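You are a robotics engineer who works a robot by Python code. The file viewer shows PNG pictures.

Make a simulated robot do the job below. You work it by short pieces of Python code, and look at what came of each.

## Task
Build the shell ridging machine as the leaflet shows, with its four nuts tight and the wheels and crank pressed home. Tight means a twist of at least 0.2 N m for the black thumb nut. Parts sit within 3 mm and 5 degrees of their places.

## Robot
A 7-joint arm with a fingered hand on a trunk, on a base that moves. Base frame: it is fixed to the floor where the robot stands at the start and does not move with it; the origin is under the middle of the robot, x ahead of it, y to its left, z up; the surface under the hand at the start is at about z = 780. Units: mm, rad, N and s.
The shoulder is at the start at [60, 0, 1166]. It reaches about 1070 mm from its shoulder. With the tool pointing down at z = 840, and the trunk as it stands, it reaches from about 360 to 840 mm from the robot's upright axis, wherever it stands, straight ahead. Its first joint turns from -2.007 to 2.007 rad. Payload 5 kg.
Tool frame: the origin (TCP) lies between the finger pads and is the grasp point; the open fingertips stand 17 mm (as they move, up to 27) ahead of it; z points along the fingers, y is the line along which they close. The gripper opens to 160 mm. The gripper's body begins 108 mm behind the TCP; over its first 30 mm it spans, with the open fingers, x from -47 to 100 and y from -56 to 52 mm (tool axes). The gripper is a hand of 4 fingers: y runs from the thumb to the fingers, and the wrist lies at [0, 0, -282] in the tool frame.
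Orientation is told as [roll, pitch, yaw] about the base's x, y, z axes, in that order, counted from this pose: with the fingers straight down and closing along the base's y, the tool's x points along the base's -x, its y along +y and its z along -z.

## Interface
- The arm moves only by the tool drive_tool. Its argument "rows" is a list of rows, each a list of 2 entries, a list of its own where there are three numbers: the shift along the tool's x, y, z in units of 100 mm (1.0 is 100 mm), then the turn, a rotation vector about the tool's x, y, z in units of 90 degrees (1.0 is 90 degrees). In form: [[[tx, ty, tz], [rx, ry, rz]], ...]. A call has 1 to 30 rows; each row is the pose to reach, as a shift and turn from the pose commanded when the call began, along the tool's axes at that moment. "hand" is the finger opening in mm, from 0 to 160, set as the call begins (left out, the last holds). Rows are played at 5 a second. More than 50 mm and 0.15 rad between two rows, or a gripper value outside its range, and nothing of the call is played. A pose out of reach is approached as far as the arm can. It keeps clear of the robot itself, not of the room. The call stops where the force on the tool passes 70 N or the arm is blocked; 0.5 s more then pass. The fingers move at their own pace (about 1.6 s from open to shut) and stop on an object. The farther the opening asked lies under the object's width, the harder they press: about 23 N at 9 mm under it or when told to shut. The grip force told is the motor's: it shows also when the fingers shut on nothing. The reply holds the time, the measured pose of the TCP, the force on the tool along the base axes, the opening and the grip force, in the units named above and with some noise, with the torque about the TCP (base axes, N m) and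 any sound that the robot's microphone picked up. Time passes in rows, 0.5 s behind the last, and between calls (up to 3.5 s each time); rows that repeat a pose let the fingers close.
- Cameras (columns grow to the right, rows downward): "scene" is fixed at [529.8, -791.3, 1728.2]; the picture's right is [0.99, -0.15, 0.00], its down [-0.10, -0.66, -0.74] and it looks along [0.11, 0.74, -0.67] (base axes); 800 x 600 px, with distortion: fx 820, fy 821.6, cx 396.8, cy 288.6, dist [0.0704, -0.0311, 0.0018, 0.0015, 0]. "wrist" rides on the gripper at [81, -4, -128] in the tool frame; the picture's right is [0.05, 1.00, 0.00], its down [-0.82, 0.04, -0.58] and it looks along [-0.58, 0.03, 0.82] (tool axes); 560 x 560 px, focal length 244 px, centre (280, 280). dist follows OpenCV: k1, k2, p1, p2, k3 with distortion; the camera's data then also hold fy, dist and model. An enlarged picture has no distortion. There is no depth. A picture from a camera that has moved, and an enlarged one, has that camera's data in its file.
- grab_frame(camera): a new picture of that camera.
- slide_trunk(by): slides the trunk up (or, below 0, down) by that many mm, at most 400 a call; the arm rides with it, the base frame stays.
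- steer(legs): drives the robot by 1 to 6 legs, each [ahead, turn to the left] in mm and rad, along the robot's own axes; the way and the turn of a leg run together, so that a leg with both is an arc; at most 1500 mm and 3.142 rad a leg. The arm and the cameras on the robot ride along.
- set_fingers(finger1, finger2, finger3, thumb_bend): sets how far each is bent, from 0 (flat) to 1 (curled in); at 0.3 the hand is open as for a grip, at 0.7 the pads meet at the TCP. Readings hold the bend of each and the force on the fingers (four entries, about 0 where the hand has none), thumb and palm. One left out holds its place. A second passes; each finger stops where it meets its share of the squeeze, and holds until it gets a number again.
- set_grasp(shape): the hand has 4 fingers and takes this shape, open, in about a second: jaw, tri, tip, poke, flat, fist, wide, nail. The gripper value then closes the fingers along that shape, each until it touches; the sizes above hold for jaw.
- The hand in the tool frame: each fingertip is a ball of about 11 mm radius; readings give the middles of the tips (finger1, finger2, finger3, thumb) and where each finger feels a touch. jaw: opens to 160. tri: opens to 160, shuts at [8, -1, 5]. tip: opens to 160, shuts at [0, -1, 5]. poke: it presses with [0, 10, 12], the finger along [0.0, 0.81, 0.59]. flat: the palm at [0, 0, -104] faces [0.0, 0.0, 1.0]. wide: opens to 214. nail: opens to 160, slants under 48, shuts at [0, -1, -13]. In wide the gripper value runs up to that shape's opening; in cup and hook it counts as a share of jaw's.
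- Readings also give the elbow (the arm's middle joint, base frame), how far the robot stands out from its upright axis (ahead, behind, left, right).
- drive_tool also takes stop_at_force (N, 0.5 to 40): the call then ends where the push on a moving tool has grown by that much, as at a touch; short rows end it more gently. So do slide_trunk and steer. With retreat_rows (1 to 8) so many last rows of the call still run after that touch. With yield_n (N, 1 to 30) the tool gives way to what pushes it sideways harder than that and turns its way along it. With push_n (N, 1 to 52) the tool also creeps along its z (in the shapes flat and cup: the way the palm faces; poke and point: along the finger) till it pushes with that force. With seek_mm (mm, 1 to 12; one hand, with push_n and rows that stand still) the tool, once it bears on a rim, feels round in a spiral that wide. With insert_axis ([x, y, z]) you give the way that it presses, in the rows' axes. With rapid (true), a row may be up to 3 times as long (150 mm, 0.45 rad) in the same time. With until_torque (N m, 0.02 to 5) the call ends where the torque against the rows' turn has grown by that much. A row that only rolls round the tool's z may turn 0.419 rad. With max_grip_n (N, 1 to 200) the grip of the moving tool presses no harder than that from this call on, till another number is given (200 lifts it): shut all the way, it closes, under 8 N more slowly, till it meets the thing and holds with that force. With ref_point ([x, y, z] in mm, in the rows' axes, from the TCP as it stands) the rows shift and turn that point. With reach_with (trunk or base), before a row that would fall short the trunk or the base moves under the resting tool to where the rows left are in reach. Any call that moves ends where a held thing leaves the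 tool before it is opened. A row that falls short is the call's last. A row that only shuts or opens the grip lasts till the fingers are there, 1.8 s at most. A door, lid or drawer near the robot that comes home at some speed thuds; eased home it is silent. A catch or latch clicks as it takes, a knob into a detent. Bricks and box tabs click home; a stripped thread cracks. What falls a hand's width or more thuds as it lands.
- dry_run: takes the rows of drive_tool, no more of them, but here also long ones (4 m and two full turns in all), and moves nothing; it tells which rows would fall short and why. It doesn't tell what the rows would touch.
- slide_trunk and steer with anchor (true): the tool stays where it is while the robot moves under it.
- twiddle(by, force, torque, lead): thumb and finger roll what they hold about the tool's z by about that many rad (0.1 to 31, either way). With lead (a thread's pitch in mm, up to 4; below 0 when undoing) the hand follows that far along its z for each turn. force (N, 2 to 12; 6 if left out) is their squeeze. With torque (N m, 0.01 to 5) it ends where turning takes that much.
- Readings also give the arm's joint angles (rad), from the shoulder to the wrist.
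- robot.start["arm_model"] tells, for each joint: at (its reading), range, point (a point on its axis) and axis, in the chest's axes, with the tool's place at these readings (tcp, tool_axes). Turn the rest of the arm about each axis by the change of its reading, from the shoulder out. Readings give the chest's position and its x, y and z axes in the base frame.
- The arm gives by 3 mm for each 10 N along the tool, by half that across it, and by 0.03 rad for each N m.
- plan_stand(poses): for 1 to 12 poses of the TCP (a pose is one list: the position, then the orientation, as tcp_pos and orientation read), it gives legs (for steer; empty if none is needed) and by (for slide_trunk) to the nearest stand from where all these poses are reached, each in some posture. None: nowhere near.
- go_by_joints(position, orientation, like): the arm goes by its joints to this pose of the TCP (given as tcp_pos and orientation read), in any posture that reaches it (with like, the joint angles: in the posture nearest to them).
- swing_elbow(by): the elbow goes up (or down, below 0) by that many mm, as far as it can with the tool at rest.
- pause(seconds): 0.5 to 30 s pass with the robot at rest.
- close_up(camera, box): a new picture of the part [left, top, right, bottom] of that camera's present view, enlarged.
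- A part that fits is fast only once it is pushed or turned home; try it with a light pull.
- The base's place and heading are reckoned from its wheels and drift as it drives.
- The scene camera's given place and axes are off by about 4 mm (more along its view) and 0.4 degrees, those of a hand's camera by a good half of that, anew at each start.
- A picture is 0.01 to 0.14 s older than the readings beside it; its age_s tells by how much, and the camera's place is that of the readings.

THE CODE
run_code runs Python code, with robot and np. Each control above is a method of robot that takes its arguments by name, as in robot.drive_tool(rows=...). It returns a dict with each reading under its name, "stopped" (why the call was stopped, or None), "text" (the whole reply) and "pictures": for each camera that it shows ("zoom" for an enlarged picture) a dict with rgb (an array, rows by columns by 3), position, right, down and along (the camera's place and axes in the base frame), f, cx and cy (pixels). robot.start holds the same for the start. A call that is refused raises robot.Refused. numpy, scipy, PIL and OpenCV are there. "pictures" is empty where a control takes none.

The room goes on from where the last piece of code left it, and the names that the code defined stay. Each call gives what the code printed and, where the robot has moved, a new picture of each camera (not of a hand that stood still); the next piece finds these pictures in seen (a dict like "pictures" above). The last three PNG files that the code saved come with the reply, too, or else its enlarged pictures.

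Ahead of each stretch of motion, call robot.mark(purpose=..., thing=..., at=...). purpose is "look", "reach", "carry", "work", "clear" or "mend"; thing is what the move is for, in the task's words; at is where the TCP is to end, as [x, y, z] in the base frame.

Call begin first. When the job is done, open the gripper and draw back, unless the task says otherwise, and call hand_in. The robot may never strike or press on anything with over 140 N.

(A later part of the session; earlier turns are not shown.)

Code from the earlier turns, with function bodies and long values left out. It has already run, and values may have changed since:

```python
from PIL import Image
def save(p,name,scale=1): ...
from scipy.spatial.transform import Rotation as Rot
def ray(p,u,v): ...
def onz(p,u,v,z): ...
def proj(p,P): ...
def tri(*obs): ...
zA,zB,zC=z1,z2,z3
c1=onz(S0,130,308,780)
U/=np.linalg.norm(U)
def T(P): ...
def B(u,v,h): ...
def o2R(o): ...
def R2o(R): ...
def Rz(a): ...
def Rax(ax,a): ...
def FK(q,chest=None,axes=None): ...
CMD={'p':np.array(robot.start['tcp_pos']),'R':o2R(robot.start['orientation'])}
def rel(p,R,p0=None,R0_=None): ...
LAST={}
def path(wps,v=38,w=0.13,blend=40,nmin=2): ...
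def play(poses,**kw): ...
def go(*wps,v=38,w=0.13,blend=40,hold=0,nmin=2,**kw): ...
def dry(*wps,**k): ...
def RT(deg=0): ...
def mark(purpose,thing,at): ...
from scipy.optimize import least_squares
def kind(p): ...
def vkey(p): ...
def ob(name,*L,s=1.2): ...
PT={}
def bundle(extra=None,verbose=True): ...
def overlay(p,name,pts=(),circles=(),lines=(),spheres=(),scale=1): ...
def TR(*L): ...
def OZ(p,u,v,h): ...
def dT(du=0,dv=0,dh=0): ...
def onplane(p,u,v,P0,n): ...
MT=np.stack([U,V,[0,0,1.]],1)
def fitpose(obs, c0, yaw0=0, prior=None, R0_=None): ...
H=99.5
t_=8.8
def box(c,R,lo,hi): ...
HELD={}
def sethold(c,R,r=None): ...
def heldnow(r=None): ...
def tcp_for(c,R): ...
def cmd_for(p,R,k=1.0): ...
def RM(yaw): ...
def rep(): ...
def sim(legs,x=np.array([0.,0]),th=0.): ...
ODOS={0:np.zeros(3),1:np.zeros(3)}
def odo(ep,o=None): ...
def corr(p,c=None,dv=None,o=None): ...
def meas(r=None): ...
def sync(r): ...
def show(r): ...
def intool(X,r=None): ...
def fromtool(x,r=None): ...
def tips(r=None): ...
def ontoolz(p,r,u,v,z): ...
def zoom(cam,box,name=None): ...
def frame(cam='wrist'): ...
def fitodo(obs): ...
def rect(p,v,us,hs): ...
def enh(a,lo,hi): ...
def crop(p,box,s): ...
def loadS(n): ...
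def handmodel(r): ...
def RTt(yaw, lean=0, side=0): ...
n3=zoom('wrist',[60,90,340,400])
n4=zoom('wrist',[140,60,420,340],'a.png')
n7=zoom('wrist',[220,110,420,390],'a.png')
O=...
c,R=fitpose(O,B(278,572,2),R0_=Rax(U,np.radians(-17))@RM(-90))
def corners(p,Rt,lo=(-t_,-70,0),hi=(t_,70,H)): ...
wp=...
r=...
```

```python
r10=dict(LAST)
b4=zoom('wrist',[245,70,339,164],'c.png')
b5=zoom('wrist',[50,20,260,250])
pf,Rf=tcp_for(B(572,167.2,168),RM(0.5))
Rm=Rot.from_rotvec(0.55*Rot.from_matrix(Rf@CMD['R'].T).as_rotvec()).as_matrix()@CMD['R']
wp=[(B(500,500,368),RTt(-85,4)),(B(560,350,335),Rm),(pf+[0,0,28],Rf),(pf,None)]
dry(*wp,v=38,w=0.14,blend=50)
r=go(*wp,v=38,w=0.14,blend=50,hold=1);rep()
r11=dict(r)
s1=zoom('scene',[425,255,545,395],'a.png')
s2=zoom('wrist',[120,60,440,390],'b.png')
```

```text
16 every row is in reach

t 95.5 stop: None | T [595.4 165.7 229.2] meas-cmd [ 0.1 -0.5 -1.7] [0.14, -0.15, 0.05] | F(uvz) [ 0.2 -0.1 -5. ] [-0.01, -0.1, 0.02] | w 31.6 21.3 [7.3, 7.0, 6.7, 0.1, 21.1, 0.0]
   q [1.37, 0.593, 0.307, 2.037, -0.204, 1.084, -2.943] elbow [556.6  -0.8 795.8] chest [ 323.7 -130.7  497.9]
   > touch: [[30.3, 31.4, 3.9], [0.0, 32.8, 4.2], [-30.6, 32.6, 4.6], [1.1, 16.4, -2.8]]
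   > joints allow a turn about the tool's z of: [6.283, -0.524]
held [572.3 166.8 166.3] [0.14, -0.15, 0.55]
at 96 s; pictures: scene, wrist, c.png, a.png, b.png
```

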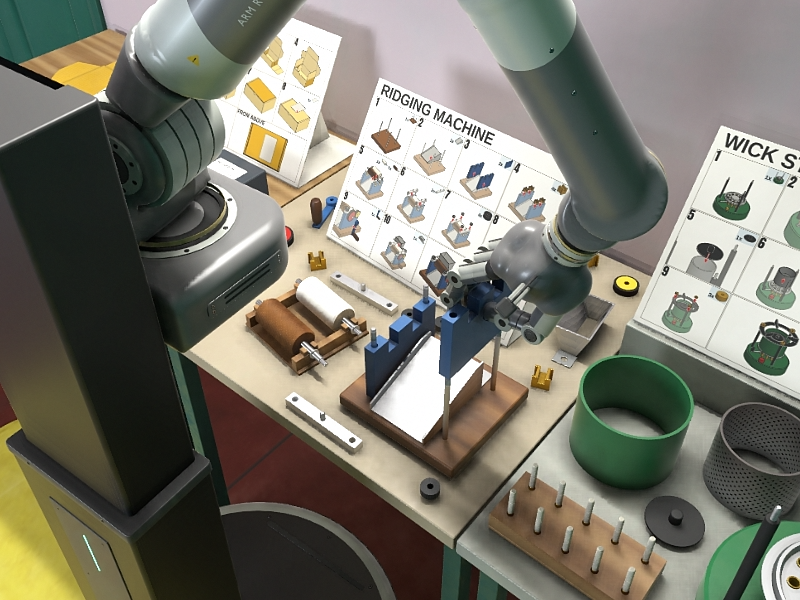

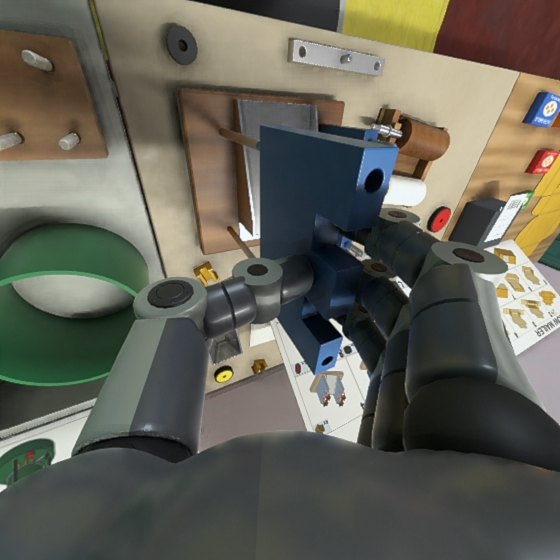

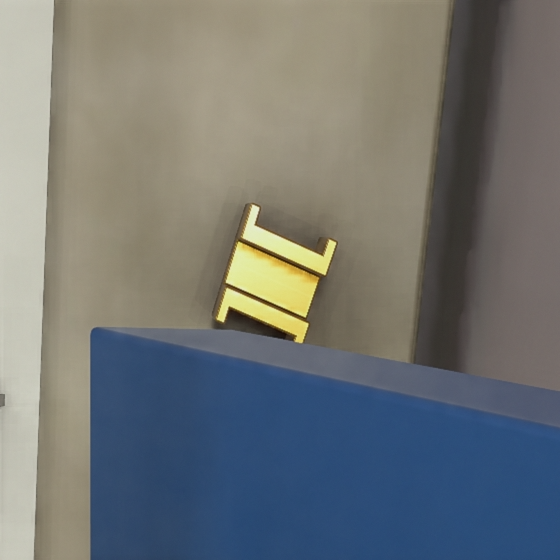

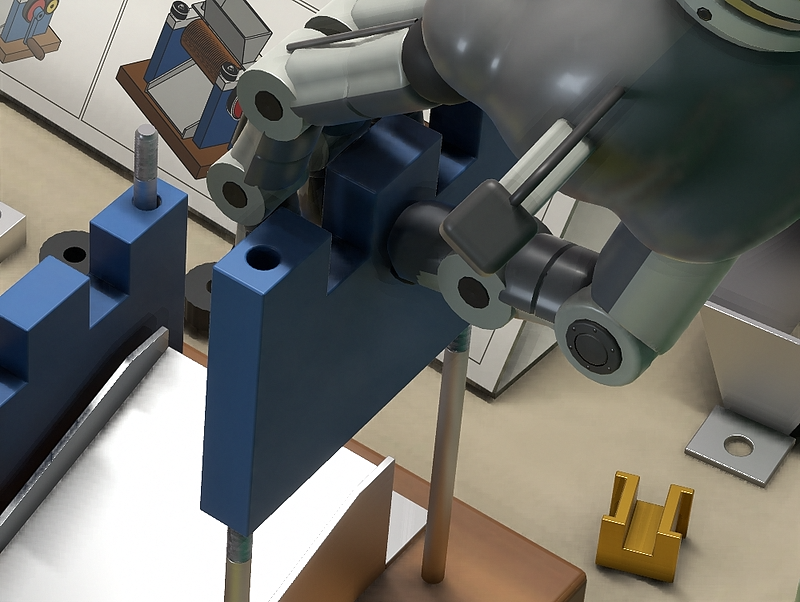

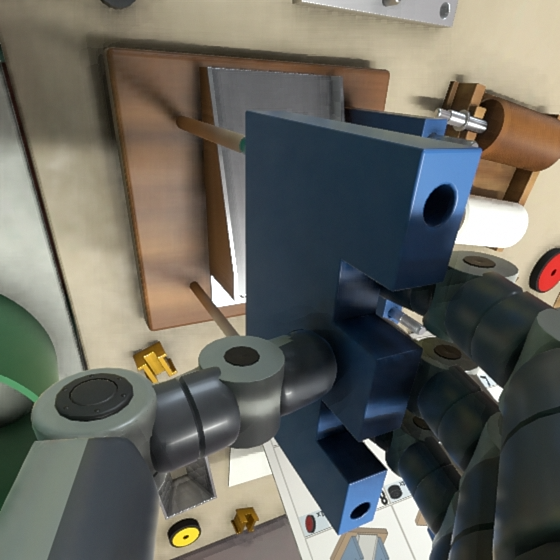

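```python
s3=zoom('wrist',[150,0,400,250],'a.png')
s4=zoom('wrist',[180,200,460,400],'b.png')
```

```text
at 96 s; pictures: a.png, b.png
```

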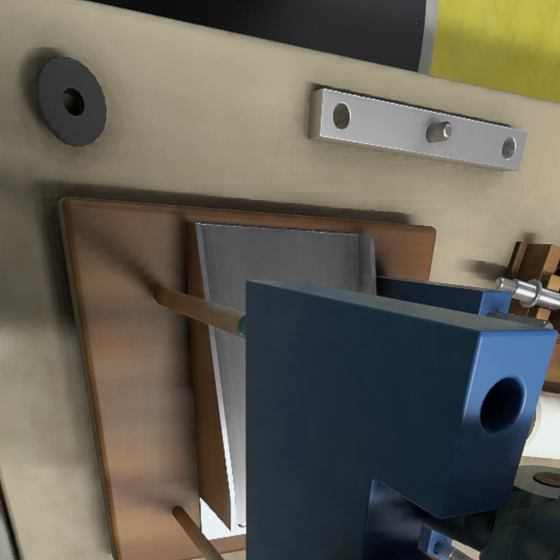

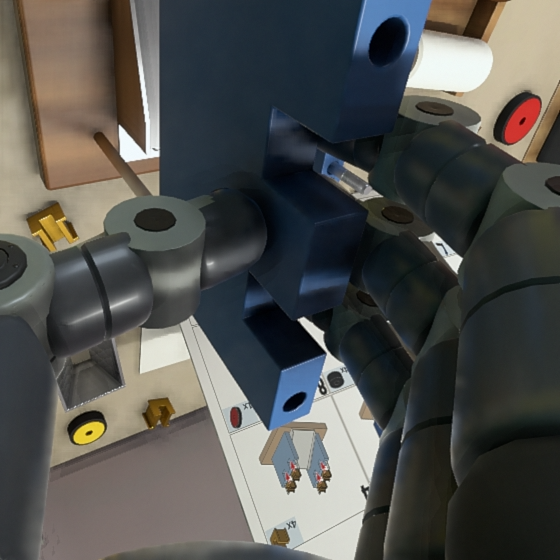

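```python
fitodo([('nut4',s3,73,101),('barF2',s3,342,115),('barF1',s3,509,148),('barFpin',s3,447,131),('red',s4,522,120),('yel',s4,89,432),('brownTip',s2,438,113)])
O=[((-t_,-70,H),s1,215,266),((t_,-70,H),s1,263,294),((-t_,-70,0),s1,201,510),((t_,-70,0),s1,247,535),((0,-58.25,H),s1,263,258),((t_,-38,H),s1,331,235),((t_,-38,H-24),s1,327,294),((t_,16.2,H),s1,441,136),((-t_,-38,H),s1,282,206),
((t_,-70,0),s3,247,281),((t_,-70,H),s3,480,332),((-t_,-70,H),s3,556,331),((0,-58.25,H),s3,502,404),((t_,-38,H),s3,444,517),((0,58.25,H),s4,294,401),((t_,70,H),s4,273,429),((-t_,70,H),s4,309,413)]
c,R=fitpose(O,B(572,167,167))
print('bottom holes',T(c+R@[0,-58.25,0]),T(c+R@[0,58.25,0]),'rods',T(PT['rodFR']),T(PT['rodBR']));rep()
rods=[[PT[n]+[0,0,-132],PT[n]] for n in ('rodFR','rodBR','rodBL')]
overlay(s1,'a.png',lines=box(c,R,(-t_,-70,0),(t_,70,H))+rods,circles=[(c+R@[0,s*58.25,0],[0,0,1],4.7) for s in (-1,1)])
overlay(s2,'b.png',lines=box(c,R,(-t_,-70,0),(t_,70,H))+rods,circles=[(c+R@[0,s*58.25,0],[0,0,1],4.7) for s in (-1,1)],scale=1.5)
```

```text
odo [-9.5 -0.5  6.7] res [[ 1.7  0.1]
 [-0.5  0.1]
 [ 0.2 -0.4]
 [-1.4 -0.7]
 [ 0.6  1.2]
 [-0.1  0.3]
 [-1.   0.1]]
fit [576.3 163.4 165.8] rot about U,V,Z deg [-0.11, 0.37, 0.63] res [2.6 0.3 2.7 1.1 0.5 2.1 0.6 1.9 1.1 1.1 0.4 1.3 1.4 5.  0.9 4.8 0.9]
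bottom holes [576.9 105.2 165.9] [575.6 221.7 165.7] rods [572.6 108.8 155.5] [571.5 225.4 155.4]
held [577.5 163.6 166.3] [0.14, -0.15, 0.49]
at 96 s; pictures: a.png, b.png
```

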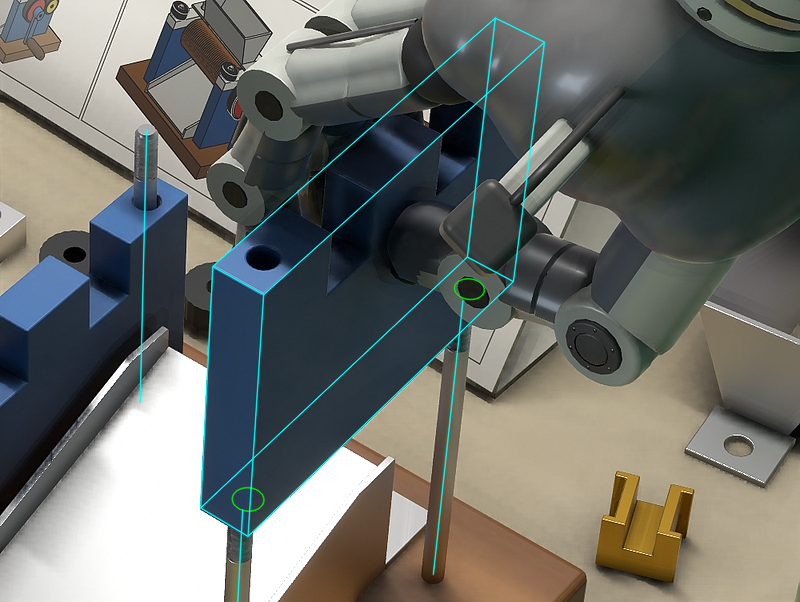

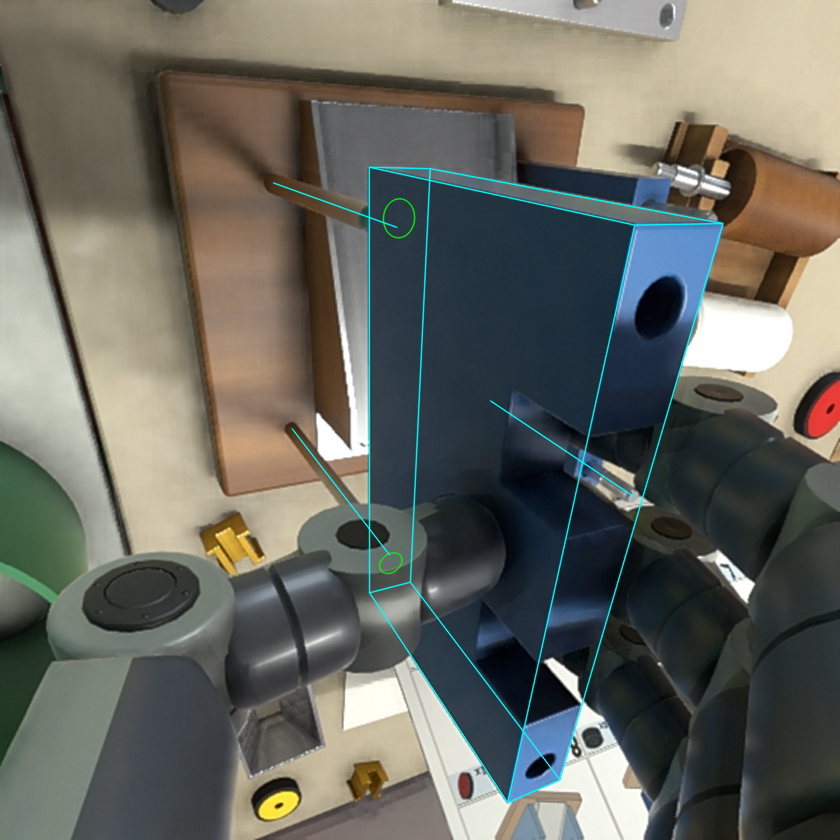

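```python
sethold(c,R,r11)
r=go(cmd_for(*tcp_for(B(572.05,167.1,159.5),RM(0.55))),v=4,nmin=4,hold=1);rep()
c,R=heldnow();print('bottom holes',T(c+R@[0,-58.25,0]),T(c+R@[0,58.25,0]))
s5=zoom('scene',[425,310,525,400]);overlay(s5,'a.png',lines=box(c,R,(-t_,-70,0),(t_,70,H))+rods,circles=[(c+R@[0,s*58.25,0],[0,0,1],4.7) for s in (-1,1)])
s6=zoom('wrist',[200,100,340,240]);overlay(s6,'b.png',lines=box(c,R,(-t_,-70,0),(t_,70,H))+rods,circles=[(c+R@[0,s*58.25,0],[0,0,1],4.7) for s in (-1,1)])
dry((dT(0,0,-138),None))
```

```text
t 96.9 stop: None | T [595.6 165.2 224. ] meas-cmd [-0.3 -1.3 -0.7] [0.09, 0.16, 0.07] | F(uvz) [-0.3 -0.4 -5.2] [-0.01, -0.16, 0.03] | w 31.6 21.1 [7.3, 6.7, 6.8, 0.0, 21.0, 0.0]
   q [1.466, 0.621, 0.433, 2.047, -0.283, 1.059, -2.845] elbow [566.7 -19.3 791. ] chest [ 324.9 -130.1  496.1]
   > touch: [[31.1, 32.0, 3.5], [0.1, 32.8, 3.8], [-30.8, 32.6, 3.9], [0.7, 15.8, -2.6]]
   > joints allow a turn about the tool's z of: [6.283, -0.524]
held [571.3 166.3 160.6] [-0.05, 0.31, 0.57]
bottom holes [571.9 108.  160.7] [570.7 224.5 160.6]
6 every row is in reach
at 97 s; pictures: scene, wrist, a.png, b.png
```

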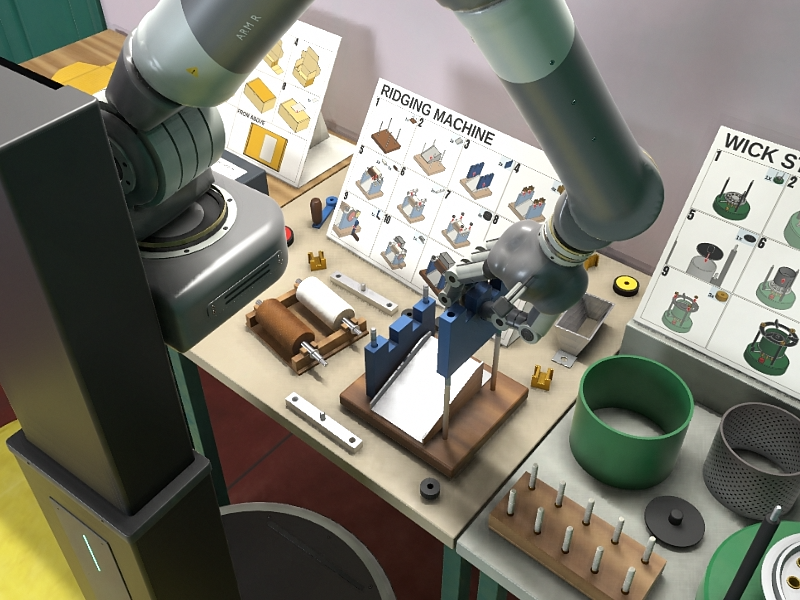

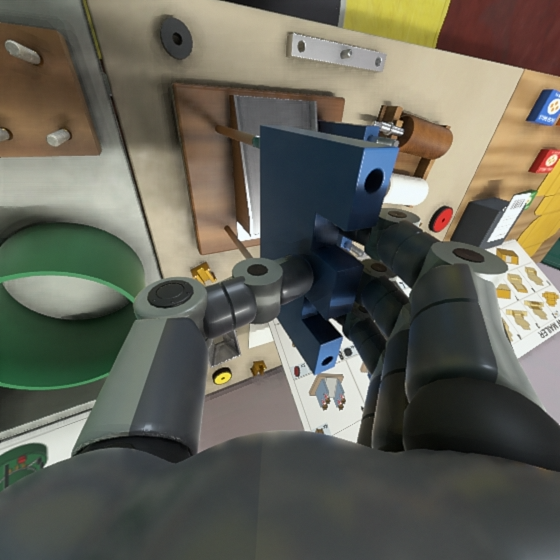

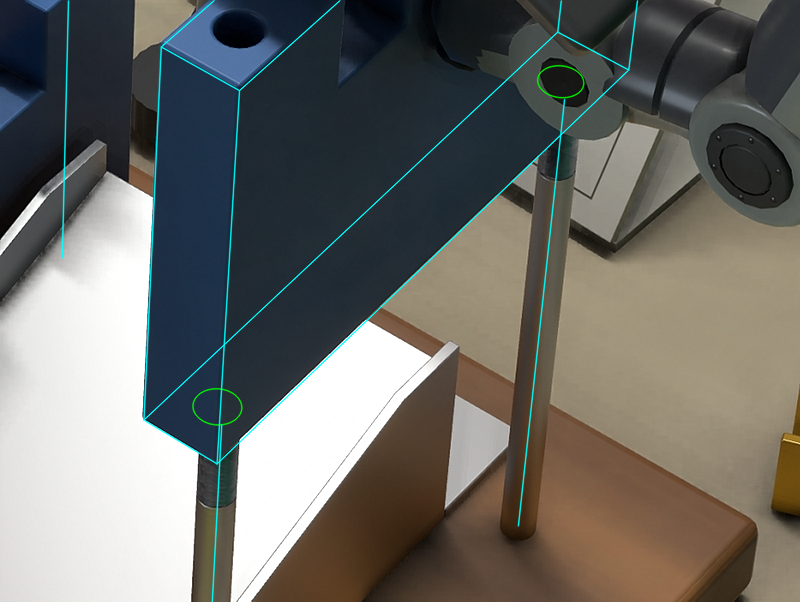

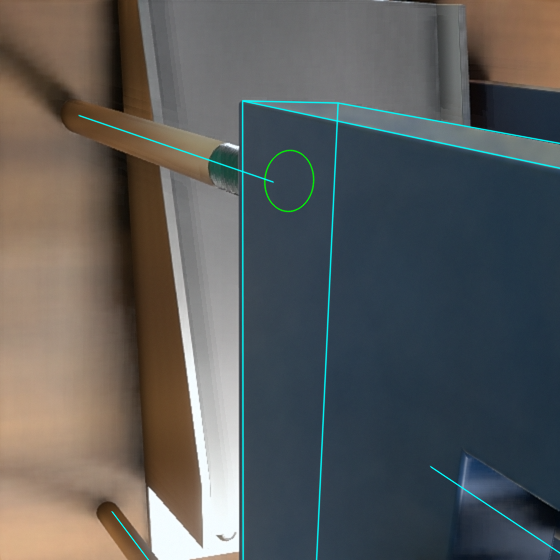

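```python
r=go((dT(0.3,1.5,-2.5),None),(dT(0.3,1.5,-143),None),v=6,blend=1,stop_at_force=10);rep()
```

```text
t 103.6 stop: stopped in row 26: the force on the tool changed by as much as was asked; the commanded pose now lies on the row's line, as far along as the tool got | T [596.2 166.6  88.5] meas-cmd [0. 0. 0.] [0.0, 0.0, 0.0] | F(uvz) [-0.6 -0.7 -2.5] [0.02, -0.04, 0.02] | w 31.8 20.6 [7.3, 6.8, 6.6, 0.0, 20.0, 0.0]
   q [1.438, 0.951, 0.389, 1.962, -0.36, 0.796, -2.709] elbow [645.7   3.8 691.9] chest [ 324.8 -130.3  496.4]
   > touch: [[30.1, 32.4, 4.3], [-0.4, 33.4, 3.8], [-30.6, 33.6, 3.5], [0.6, 16.2, -1.7]]
   > joints allow a turn about the tool's z of: [6.283, -0.698]
held [571.9 167.6  25.1] [0.0, 0.31, 0.57]
at 104 s; pictures: scene, wrist
```

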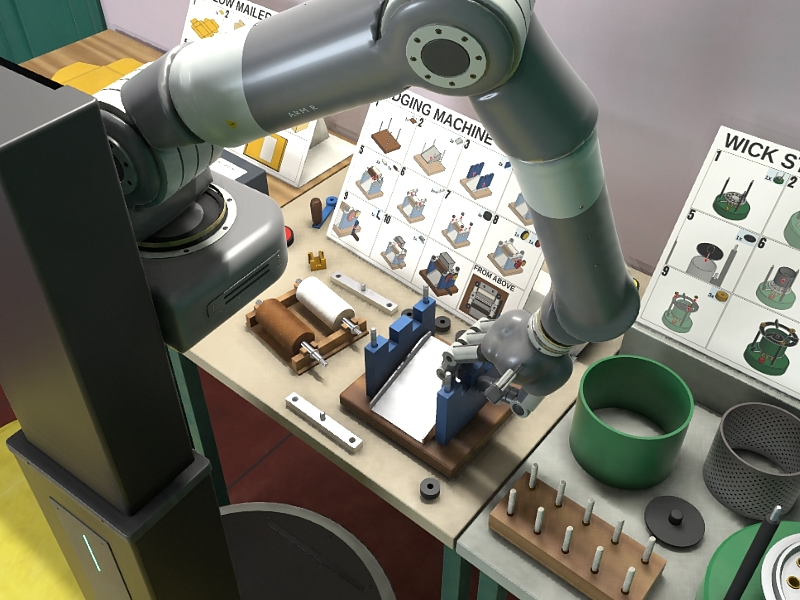

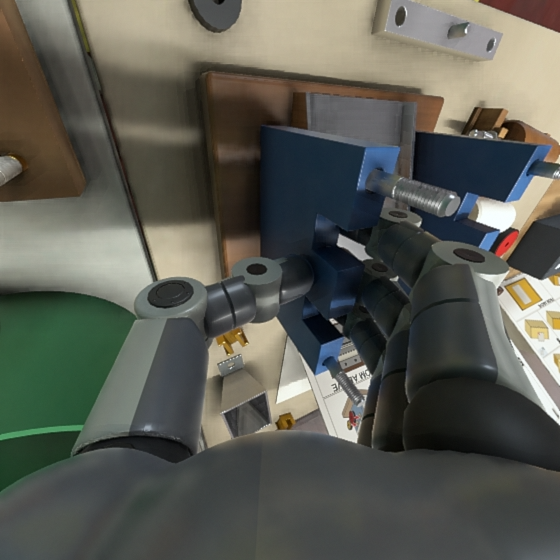

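```python
ODOS[2]=np.array([-10.7,5.5,7.7])   # drift as fitted at the back of the table
for p in (b4,b5,n3,n4,n7): p['ep']=2
print([OZ(b4,u,v,22.5) for u,v in [(246,204),(259,207),(338,240),(326,238),(213,319),(237,240),(326,277),(226,286),(308,323),(245,226),(319,255)]])
e1=zoom('scene',[295,240,345,280],'a.png')
e2=zoom('wrist',[200,310,320,450],'b.png')
Image.fromarray(np.hstack([np.asarray(crop(zC,(370,70,490,175),5)['rgb']),np.asarray(crop(s1,(585,460,715,590),525/130)['rgb'])[:525]])).save('c.png')
```

```text
[array([400.7, 581.6,  22.5]), array([401.2, 585.1,  22.5]), array([407.1, 606.6,  22.5]), array([406.8, 603.4,  22.5]), array([426.5, 574.5,  22.5]), array([408.6, 579.8,  22.5]), array([415.4, 604.3,  22.5]), array([418.9, 577.5,  22.5]), array([426. , 600.4,  22.5]), array([405.4, 581.7,  22.5]), array([410.6, 601.9,  22.5])]
at 104 s; pictures: a.png, b.png, c.png
```

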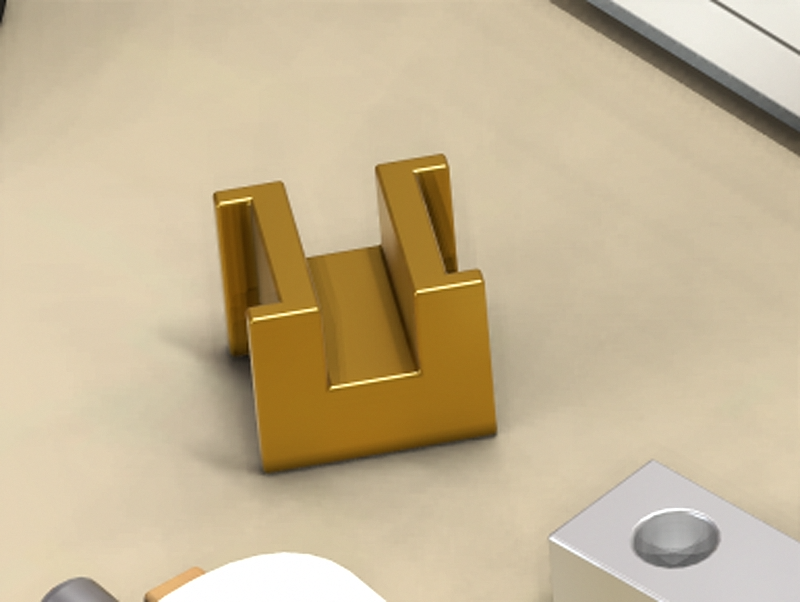

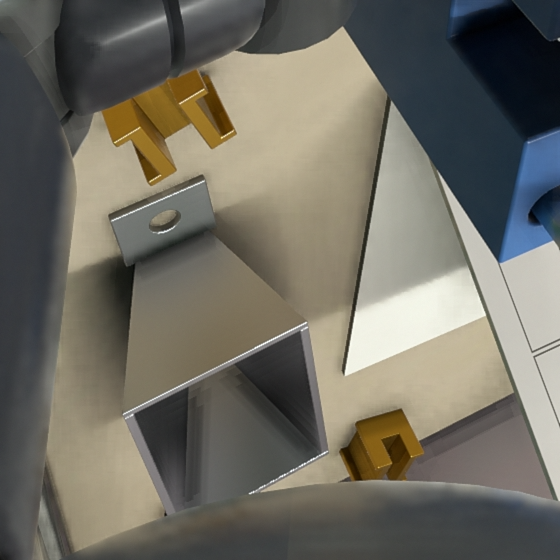

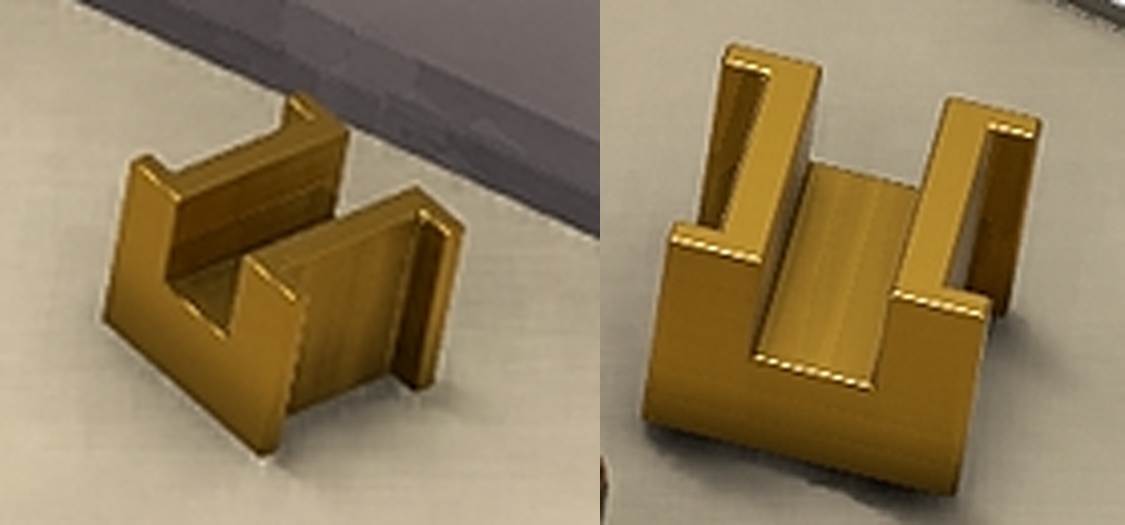

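```python
def fitblock(name,obs,c0,yaw0,free=False,dims=[13.9,12.8,24,5.4,12]):
    def mp(k,d): return np.array([k[0]*(d[0] if abs(k[0])==1 else d[3]/abs(k[0])),k[1]*d[1],{0:0,1:d[2],2:d[4]}[k[2]]])
    def res(x):
        d=x[3:] if free else dims;R=RM(x[2]);c=B(x[0],x[1],-1.5)
        return np.ravel([proj(corr(p),c+R@mp(k,d))-[u,v] for k,p,u,v in obs])
    s=least_squares(res,np.r_[c0,yaw0,dims if free else []]);print(name,s.x,np.abs(s.fun).max().round(1));return s.x
BL={}
BL[1]=fitblock('b1',[((-1,-1,1),e1,250,320),((1,-1,1),e1,483,281),((-1,-1,0),e1,263,473),((1,-1,0),e1,497,434),((-1,1,1),e1,213,191),((1,1,1),e1,445,153),((-.5,-1,1),e1,318,309),((.5,-1,1),e1,416,293),((-.5,-1,2),e1,330,389),((.5,-1,2),e1,420,373)],(153,277),50,True)
cz=crop(zC,(370,70,490,175),5);cs=crop(s1,(585,460,715,590),525/130)
BL[3]=fitblock('b3',[((-1,-1,1),cz,130,162),((1,-1,1),cz,296,303),((-1,-1,0),cz,102,320),((1,-1,0),cz,267,460),((-1,1,1),cz,300,92),((1,1,1),cz,466,228),((-.5,-1,1),cz,178,203),((.5,-1,1),cz,246,258)],(515,592),-12)
BL[2]=fitblock('b2',[((-1,-1,1),cs,69,240),((1,-1,1),cs,388,318),((-1,-1,0),cs,40,418),((1,-1,0),cs,355,497),((-1,1,1),cs,127,43),((1,1,1),cs,443,116),((-.5,-1,1),cs,160,262),((.5,-1,1),cs,292,295)],(612,300),15)
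BL[4]=fitblock('b4',[((-1,-1,1),b4,246,203),((-1,1,1),b4,339,240),((1,-1,1),b4,212,320),((-.5,-1,1),b4,237,240),((-.5,1,1),b4,326,277),((.5,-1,1),b4,226,286),((.5,1,1),b4,309,323)],(415,590),-15)
```

```text
b1 [152.2 280.4  54.8  13.9  12.3  23.5   5.6  11.2] 2.7
b3 [518.5 591.4 -18.5] 7.9
b2 [609.9 301.9  21.2] 7.9
b4 [417.2 590.5 -15.8] 3.0
at 104 s; pictures: none, as the robot has not moved
```

```python
FY=[-1,11,17.5,44,68,90];FM=np.array([[46,-47],[51,-47.5],[53,-48],[66,-52],[76.3,-57],[84,-62]]);FD=np.array([[23,-7],[32,-9],[36.5,-10.3],[57,-16],[74.7,-21],[89,-22]]);FZ=[2,6,6,6,7,7]
TY=[-93,-70,-17,-5,8];TM=np.array([[-82,-67],[-74.4,-61],[-56,-49],[-50.7,-48],[-45,-48]]);TD=np.array([[-89,-22],[-72,-20],[-31,-17],[-21,-17],[-12,-20]]);TZ=[4,4,3,-.3,-9]
def handpts(f1,f2,f3,th):
    S=[]
    def chain(x,P,rad,tag):
        for (a,b),r_ in zip(zip(P[:-1],P[1:]),rad):
            for t in np.linspace(0,1,6): q=np.array(a)*(1-t)+np.array(b)*t;S.append((x,q[0],q[1],r_,tag))
    ip=lambda y,Y,A:[np.interp(y,Y,A[:,0]),np.interp(y,Y,A[:,1])]
    for i,(x,y) in enumerate(zip((30,0,-30),(f1,f2,f3))): chain(x,[[y,np.interp(y,FY,FZ)],ip(y,FY,FD),ip(y,FY,FM),[40,-103]],[10.5,11.5,11.5],1+i)
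    chain(0,[[th,np.interp(th,TY,TZ)],ip(th,TY,TD),ip(th,TY,TM),[-40,-105]],[12.5,13,14.5],4)
    def bx(lo,hi,tag,n=(5,5,5)):
        for x in np.linspace(lo[0],hi[0],n[0]):
            for y in np.linspace(lo[1],hi[1],n[1]):
                for z in np.linspace(lo[2],hi[2],n[2]): S.append((x,y,z,0,tag))
    bx((-47,-56,-160),(50,52,-106),5,(7,7,9));bx((-66,-9,-162),(-47,9,-128),6,(2,2,4));bx((50,-20,-148),(101,13,-121),7,(5,3,3))
    for z,r_ in [(-175,31),(-190,31),(-205,33),(-220,37),(-240,41),(-260,45),(-282,48)]: S.append((0,0,z,r_,8))
    return np.array(S)
TAG={1:'f1',2:'f2',3:'f3',4:'thumb',5:'palm',6:'block',7:'cam',8:'wrist'}
def d_poly(P,poly):
    poly=np.array(poly,float);n=np.cross(poly[1]-poly[0],poly[2]-poly[0]);n/=np.linalg.norm(n);h=(P-poly[0])@n;ins=np.ones(len(P),bool);de=np.full(len(P),1e9)
    for a,b in zip(poly,np.roll(poly,-1,0)):
        e=b-a;ins&=(np.cross(e,P-a)@n)>=0;t=np.clip((P-a)@e/(e@e),0,1);de=np.minimum(de,np.linalg.norm(P-a-t[:,None]*e,axis=1))
    return np.where(ins,np.abs(h),de)
def d_box(P,lo,hi):
    q=np.maximum(np.array(lo)-P,P-np.array(hi));return np.linalg.norm(np.maximum(q,0),axis=1)+np.minimum(q.max(1),0)
def d_cyl(P,c,r_,h0,h1):
    q=np.stack([np.linalg.norm(P[:,:2]-c,axis=1)-r_,np.maximum(h0-P[:,2],P[:,2]-h1)],1);return np.linalg.norm(np.maximum(q,0),axis=1)+np.minimum(q.max(1),0)
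OB={'wall':lambda P:643+0.008*(P[:,0]-279)-P[:,1],'table':lambda P:P[:,2]+1.5,
'leaf':lambda P:d_poly(P,[(101,364,0),(527.5,332,0),(537,479,264),(113,502,264)])-1.5,
'gus1':lambda P:d_poly(P,[(199,531,0),(196,473,218),(188,358,0)])-1.5,'gus2':lambda P:d_poly(P,[(451,516,0),(447,457,218),(438,340,0)])-1.5,
'leaf2':lambda P:d_box(P,(676,417,0),(1100,640,345)),'pot':lambda P:d_cyl(P,(772,268),90,0,125),'hopper':lambda P:d_box(P,(578,365,0),(650,490,58)),
'plateL':lambda P:d_box(P,(434,96,23),(452.5,236,123)),'plateR':lambda P:d_box(P,(563,97,23),(581,237,123)),'chute':lambda P:d_poly(P,[(458,78,38),(556,78,38),(556,217,82),(458,217,82)]),'base':lambda P:d_box(P,(400,70,0),(612,263,23.5))}
for n,c_ in dict(FL=(443.9,107.7),BL=(442.7,224.4),FR=(572.6,108.8),BR=(571.5,225.4)).items(): OB['rod'+n]=(lambda c_:lambda P:d_cyl(P,c_,4,23,156))(c_)
def check(poses,cfg,lim=15,skip=()):
    S=handpts(*cfg);best={}
    for p,R in poses:
        P=(p+S[:,:3]@R.T-c1)@MT;P[:,2]=(p+S[:,:3]@R.T)[:,2]-780
        for n,f in OB.items():
            if n in skip: continue
            d=f(P)-S[:,3];i=d.argmin()
            if d[i]<best.get(n,(lim,))[0]: best[n]=(round(float(d[i]),1),TAG[int(S[i,4])],T(p).round().tolist())
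    print('clear:',best)
def chk(wps,cfg,start=None,lim=15,skip=(),**k):
    sv=dict(CMD)
    if start: CMD['p'],CMD['R']=start
    check(path(list(wps),**{'v':5,'w':0.05,**k}),cfg,lim,skip);CMD.update(sv)
def RL(yaw,lean=0,pitch=0):  # lean about tool x (wrist toward the thumb side), pitch about tool y (wrist toward the camera side)
    return RT(yaw)@Rax([1,0,0],-np.radians(lean))@Rax([0,1,0],-np.radians(pitch))
print(MT.T@RL(-90,10),MT.T@RL(0,0,20))
def blockpose(k,yaw,lean,yb=20,hb=15.5):
    R=RL(yaw,lean);return B(BL[k][0],BL[k][1],hb)-R@[0,yb,3],R
for k,yaw in ((3,-107),(4,-105)):
    for lean in (5,7,9):
        p,R=blockpose(k,yaw,lean);print(k,lean,T(p),end=' ');check([(p,R)],(27,44,44,-9))
```

```text
[[-1.   0.  -0. ]
 [-0.   1.   0.2]
 [ 0.   0.2 -1. ]] [[-0.  -1.   0. ]
 [-0.9 -0.   0.3]
 [-0.3  0.  -0.9]]
3 5 [512.6 572.1  16.7] clear: {'wall': (1.5, 'f1', [513.0, 572.0, 17.0]), 'table': (4.1, 'f1', [513.0, 572.0, 17.0])}
3 7 [512.6 572.1  16. ] clear: {'wall': (3.4, 'f1', [513.0, 572.0, 16.0]), 'table': (3.1, 'thumb', [513.0, 572.0, 16.0])}
3 9 [512.6 572.1  15.3] clear: {'wall': (5.3, 'f1', [513.0, 572.0, 15.0]), 'table': (2.1, 'thumb', [513.0, 572.0, 15.0]), 'leaf': (6.3, 'wrist', [513.0, 572.0, 15.0])}
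4 5 [411.9 571.   16.7] clear: {'wall': (2.4, 'f1', [412.0, 571.0, 17.0]), 'table': (4.1, 'f1', [412.0, 571.0, 17.0]), 'gus2': (12.7, 'palm', [412.0, 571.0, 17.0])}
4 7 [411.9 571.   16. ] clear: {'wall': (4.2, 'f1', [412.0, 571.0, 16.0]), 'table': (3.1, 'thumb', [412.0, 571.0, 16.0]), 'leaf': (8.5, 'wrist', [412.0, 571.0, 16.0]), 'gus2': (10.4, 'palm', [412.0, 571.0, 16.0])}
4 9 [411.9 571.   15.3] clear: {'wall': (6.2, 'f1', [412.0, 571.0, 15.0]), 'table': (2.1, 'thumb', [412.0, 571.0, 15.0]), 'leaf': (-0.5, 'wrist', [412.0, 571.0, 15.0]), 'gus2': (9.3, 'palm', [412.0, 571.0, 15.0])}
at 104 s; pictures: none, as the robot has not moved
```

```python
wp=[(dT(0,0,105),None),(B(545,380,330),RTt(-55,0,-8)),(B(514,563,320),RL(-107,1)),(B(514,564,285),RL(-107,1))]
chk(wp,(50,50,50,-13),blend=40);dry(*wp,v=42,w=0.145,blend=50)
mark('clear','second side plate',dT(0,0,105))
r=robot.set_fingers(finger1=0.51,finger2=0.51,finger3=0.51,thumb_bend=0.70);show(r)
mark('reach','brass block',blockpose(3,-107,7)[0])
r=go(*wp,v=42,w=0.145,blend=50,max_grip_n=8)
r=robot.set_fingers(finger1=0.65,finger2=0.535,finger3=0.535,thumb_bend=0.715);show(r);print(r['fingertips'])
u1=zoom('wrist',[100,30,400,330],'a.png')
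u2=zoom('scene',[350,280,520,460],'b.png')
u3=zoom('scene',[545,40,665,160],'c.png')
```

```text
clear: {'plateR': (3.7, 'f1', [596.0, 167.0, 90.0]), 'wall': (-4.1, 'f1', [514.0, 564.0, 285.0])}
19 every row is in reach

t 104.6 stop: None | T [596.5 166.   87.2] meas-cmd [ 0.3 -0.5 -1.3] [-0.0, 0.23, 0.0] | F(uvz) [-0.1  0.1 -0.4] [-0.01, -0.04, 0.01] | w 54.2 0.1 [0.0, 0.0, 0.0, 0.0, 0.0, 0.0]
   q [1.438, 0.955, 0.389, 1.958, -0.361, 0.799, -2.709] elbow [647.3   2.6 689.1] chest [ 324.7 -130.4  496.5]
   > mean force: [-0.16, -0.13, -0.6]
t 108.9 stop: None | T [511.2 562.4 282.1] meas-cmd [-2.8 -1.6 -2.9] [0.06, 0.1, 0.03] | F(uvz) [-0.7 -4.8 -0.6] [0.15, -0.08, 0.11] | w 52.8 1.3 [3.6, 0.0, 0.0, 0.1, 0.0, 0.1]
   q [0.382, 0.813, 0.017, 1.295, -0.335, 1.185, -0.319] elbow [417.  214.  734.1] chest [ 324.6 -130.5  496.5]
   > touch: [[33.9, 79.9, -56.4], -, -, -]
   > joints allow a turn about the tool's z of: [4.712, -2.967]
t 109.8 stop: None | T [511.3 562.3 282.1] meas-cmd [-2.7 -1.7 -2.9] [0.06, 0.1, 0.03] | F(uvz) [-1.1 -4.  -0.4] [0.19, -0.03, 0.07] | w 50.4 1.9 [3.7, 0.0, 0.0, 0.0, 0.0, 0.1]
   q [0.38, 0.813, 0.017, 1.297, -0.335, 1.183, -0.319] elbow [417.  214.  734.1] chest [ 324.6 -130.5  496.5]
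   > mean force: [-3.29, -2.13, -0.5]
   > touch: [[34.6, 79.6, -56.2], -, -, -]
[[29.8, 47.0, 5.6], [0.0, 45.1, 5.9], [-30.5, 44.7, 6.6], [0.2, -10.6, 3.4]]
at 110 s; pictures: scene, wrist, a.png, b.png, c.png
```

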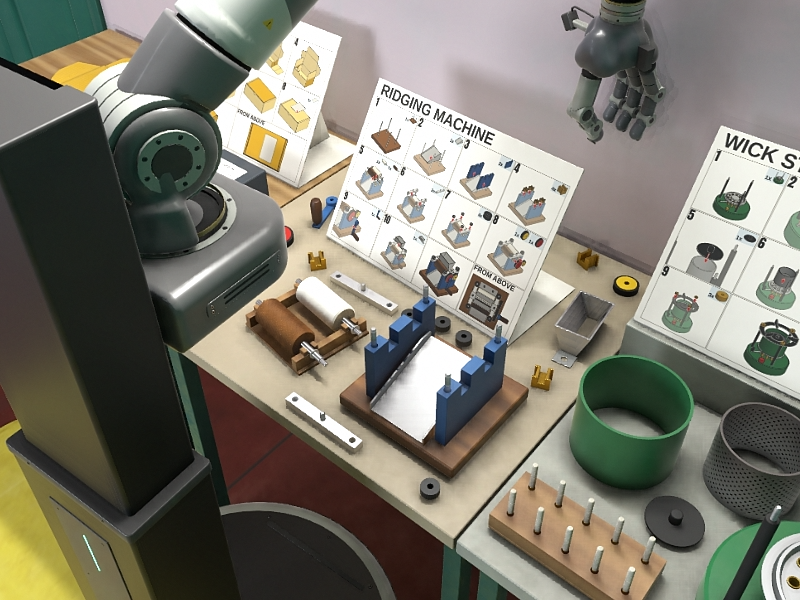

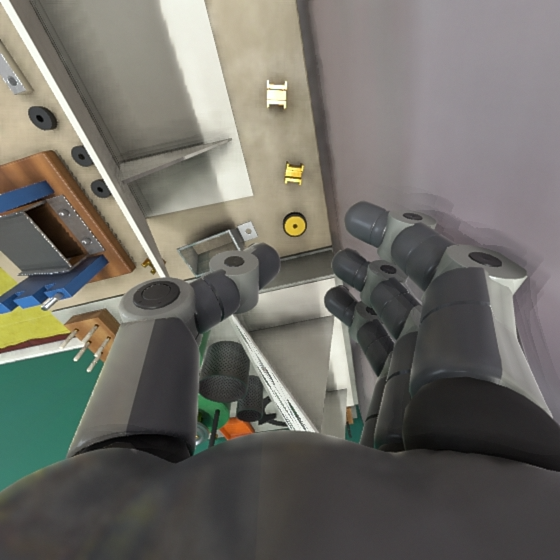

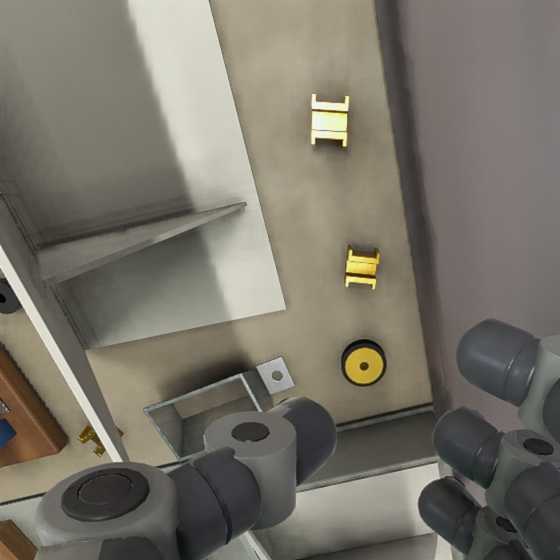

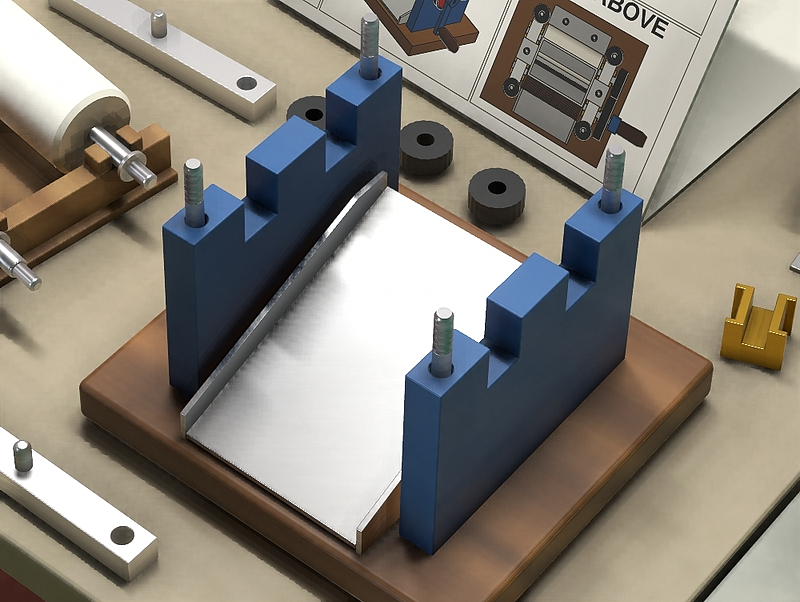

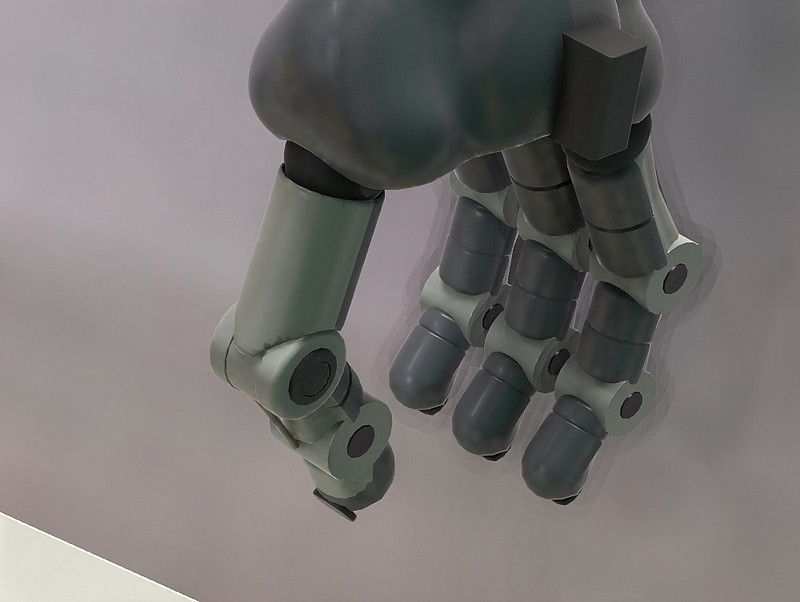

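```python
u4=zoom('wrist',[0,60,330,260],'b.png')
print('touch',T(fromtool([34.6,79.6,-56.2])))
r12=dict(LAST)
mark('mend','brass block',dT(0,-8,0))
r=go((dT(0,-8,0),None),v=8,nmin=2)
r=robot.set_fingers(finger1=0.65,finger2=0.535,finger3=0.535,thumb_bend=0.715);show(r);print(r['fingertips'])
u5=zoom('wrist',[220,70,380,250],'a.png')
u6=zoom('wrist',[0,40,240,280],'c.png')
```

```text
touch [501.2 647.5 339.8]
t 110.9 stop: None | T [513.6 557.3 282.5] meas-cmd [-0.4  1.3 -2.5] [-0.08, 0.02, 0.2] | F(uvz) [-0.2  0.5  0.1] [0.02, 0.01, -0.02] | w 51.2 0.1 [0.0, 0.0, 0.0, 0.1, 0.0, 0.0]
   q [0.384, 0.801, 0.017, 1.319, -0.333, 1.175, -0.319] elbow [414.8 211.1 740.3] chest [ 324.6 -130.   496.5]
   > joints allow a turn about the tool's z of: [4.712, -2.967]
t 112.2 stop: None | T [513.7 557.1 282.6] meas-cmd [-0.3  1.1 -2.4] [-0.08, 0.02, 0.2] | F(uvz) [-0.1 -0.2  0.6] [-0.02, -0.01, -0.02] | w 41.2 0.1 [0.0, 0.0, 0.0, 0.1, 0.0, 0.0]
   q [0.384, 0.801, 0.016, 1.318, -0.333, 1.176, -0.319] elbow [414.8 211.1 740.3] chest [ 324.6 -130.2  496.5]
   > mean force: [0.02, 0.19, 0.07]
[[30.1, 37.0, 8.4], [0.0, 45.1, 5.9], [-30.5, 44.7, 6.6], [0.2, -10.6, 3.4]]
at 112 s; pictures: scene, wrist, b.png, a.png, c.png
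```

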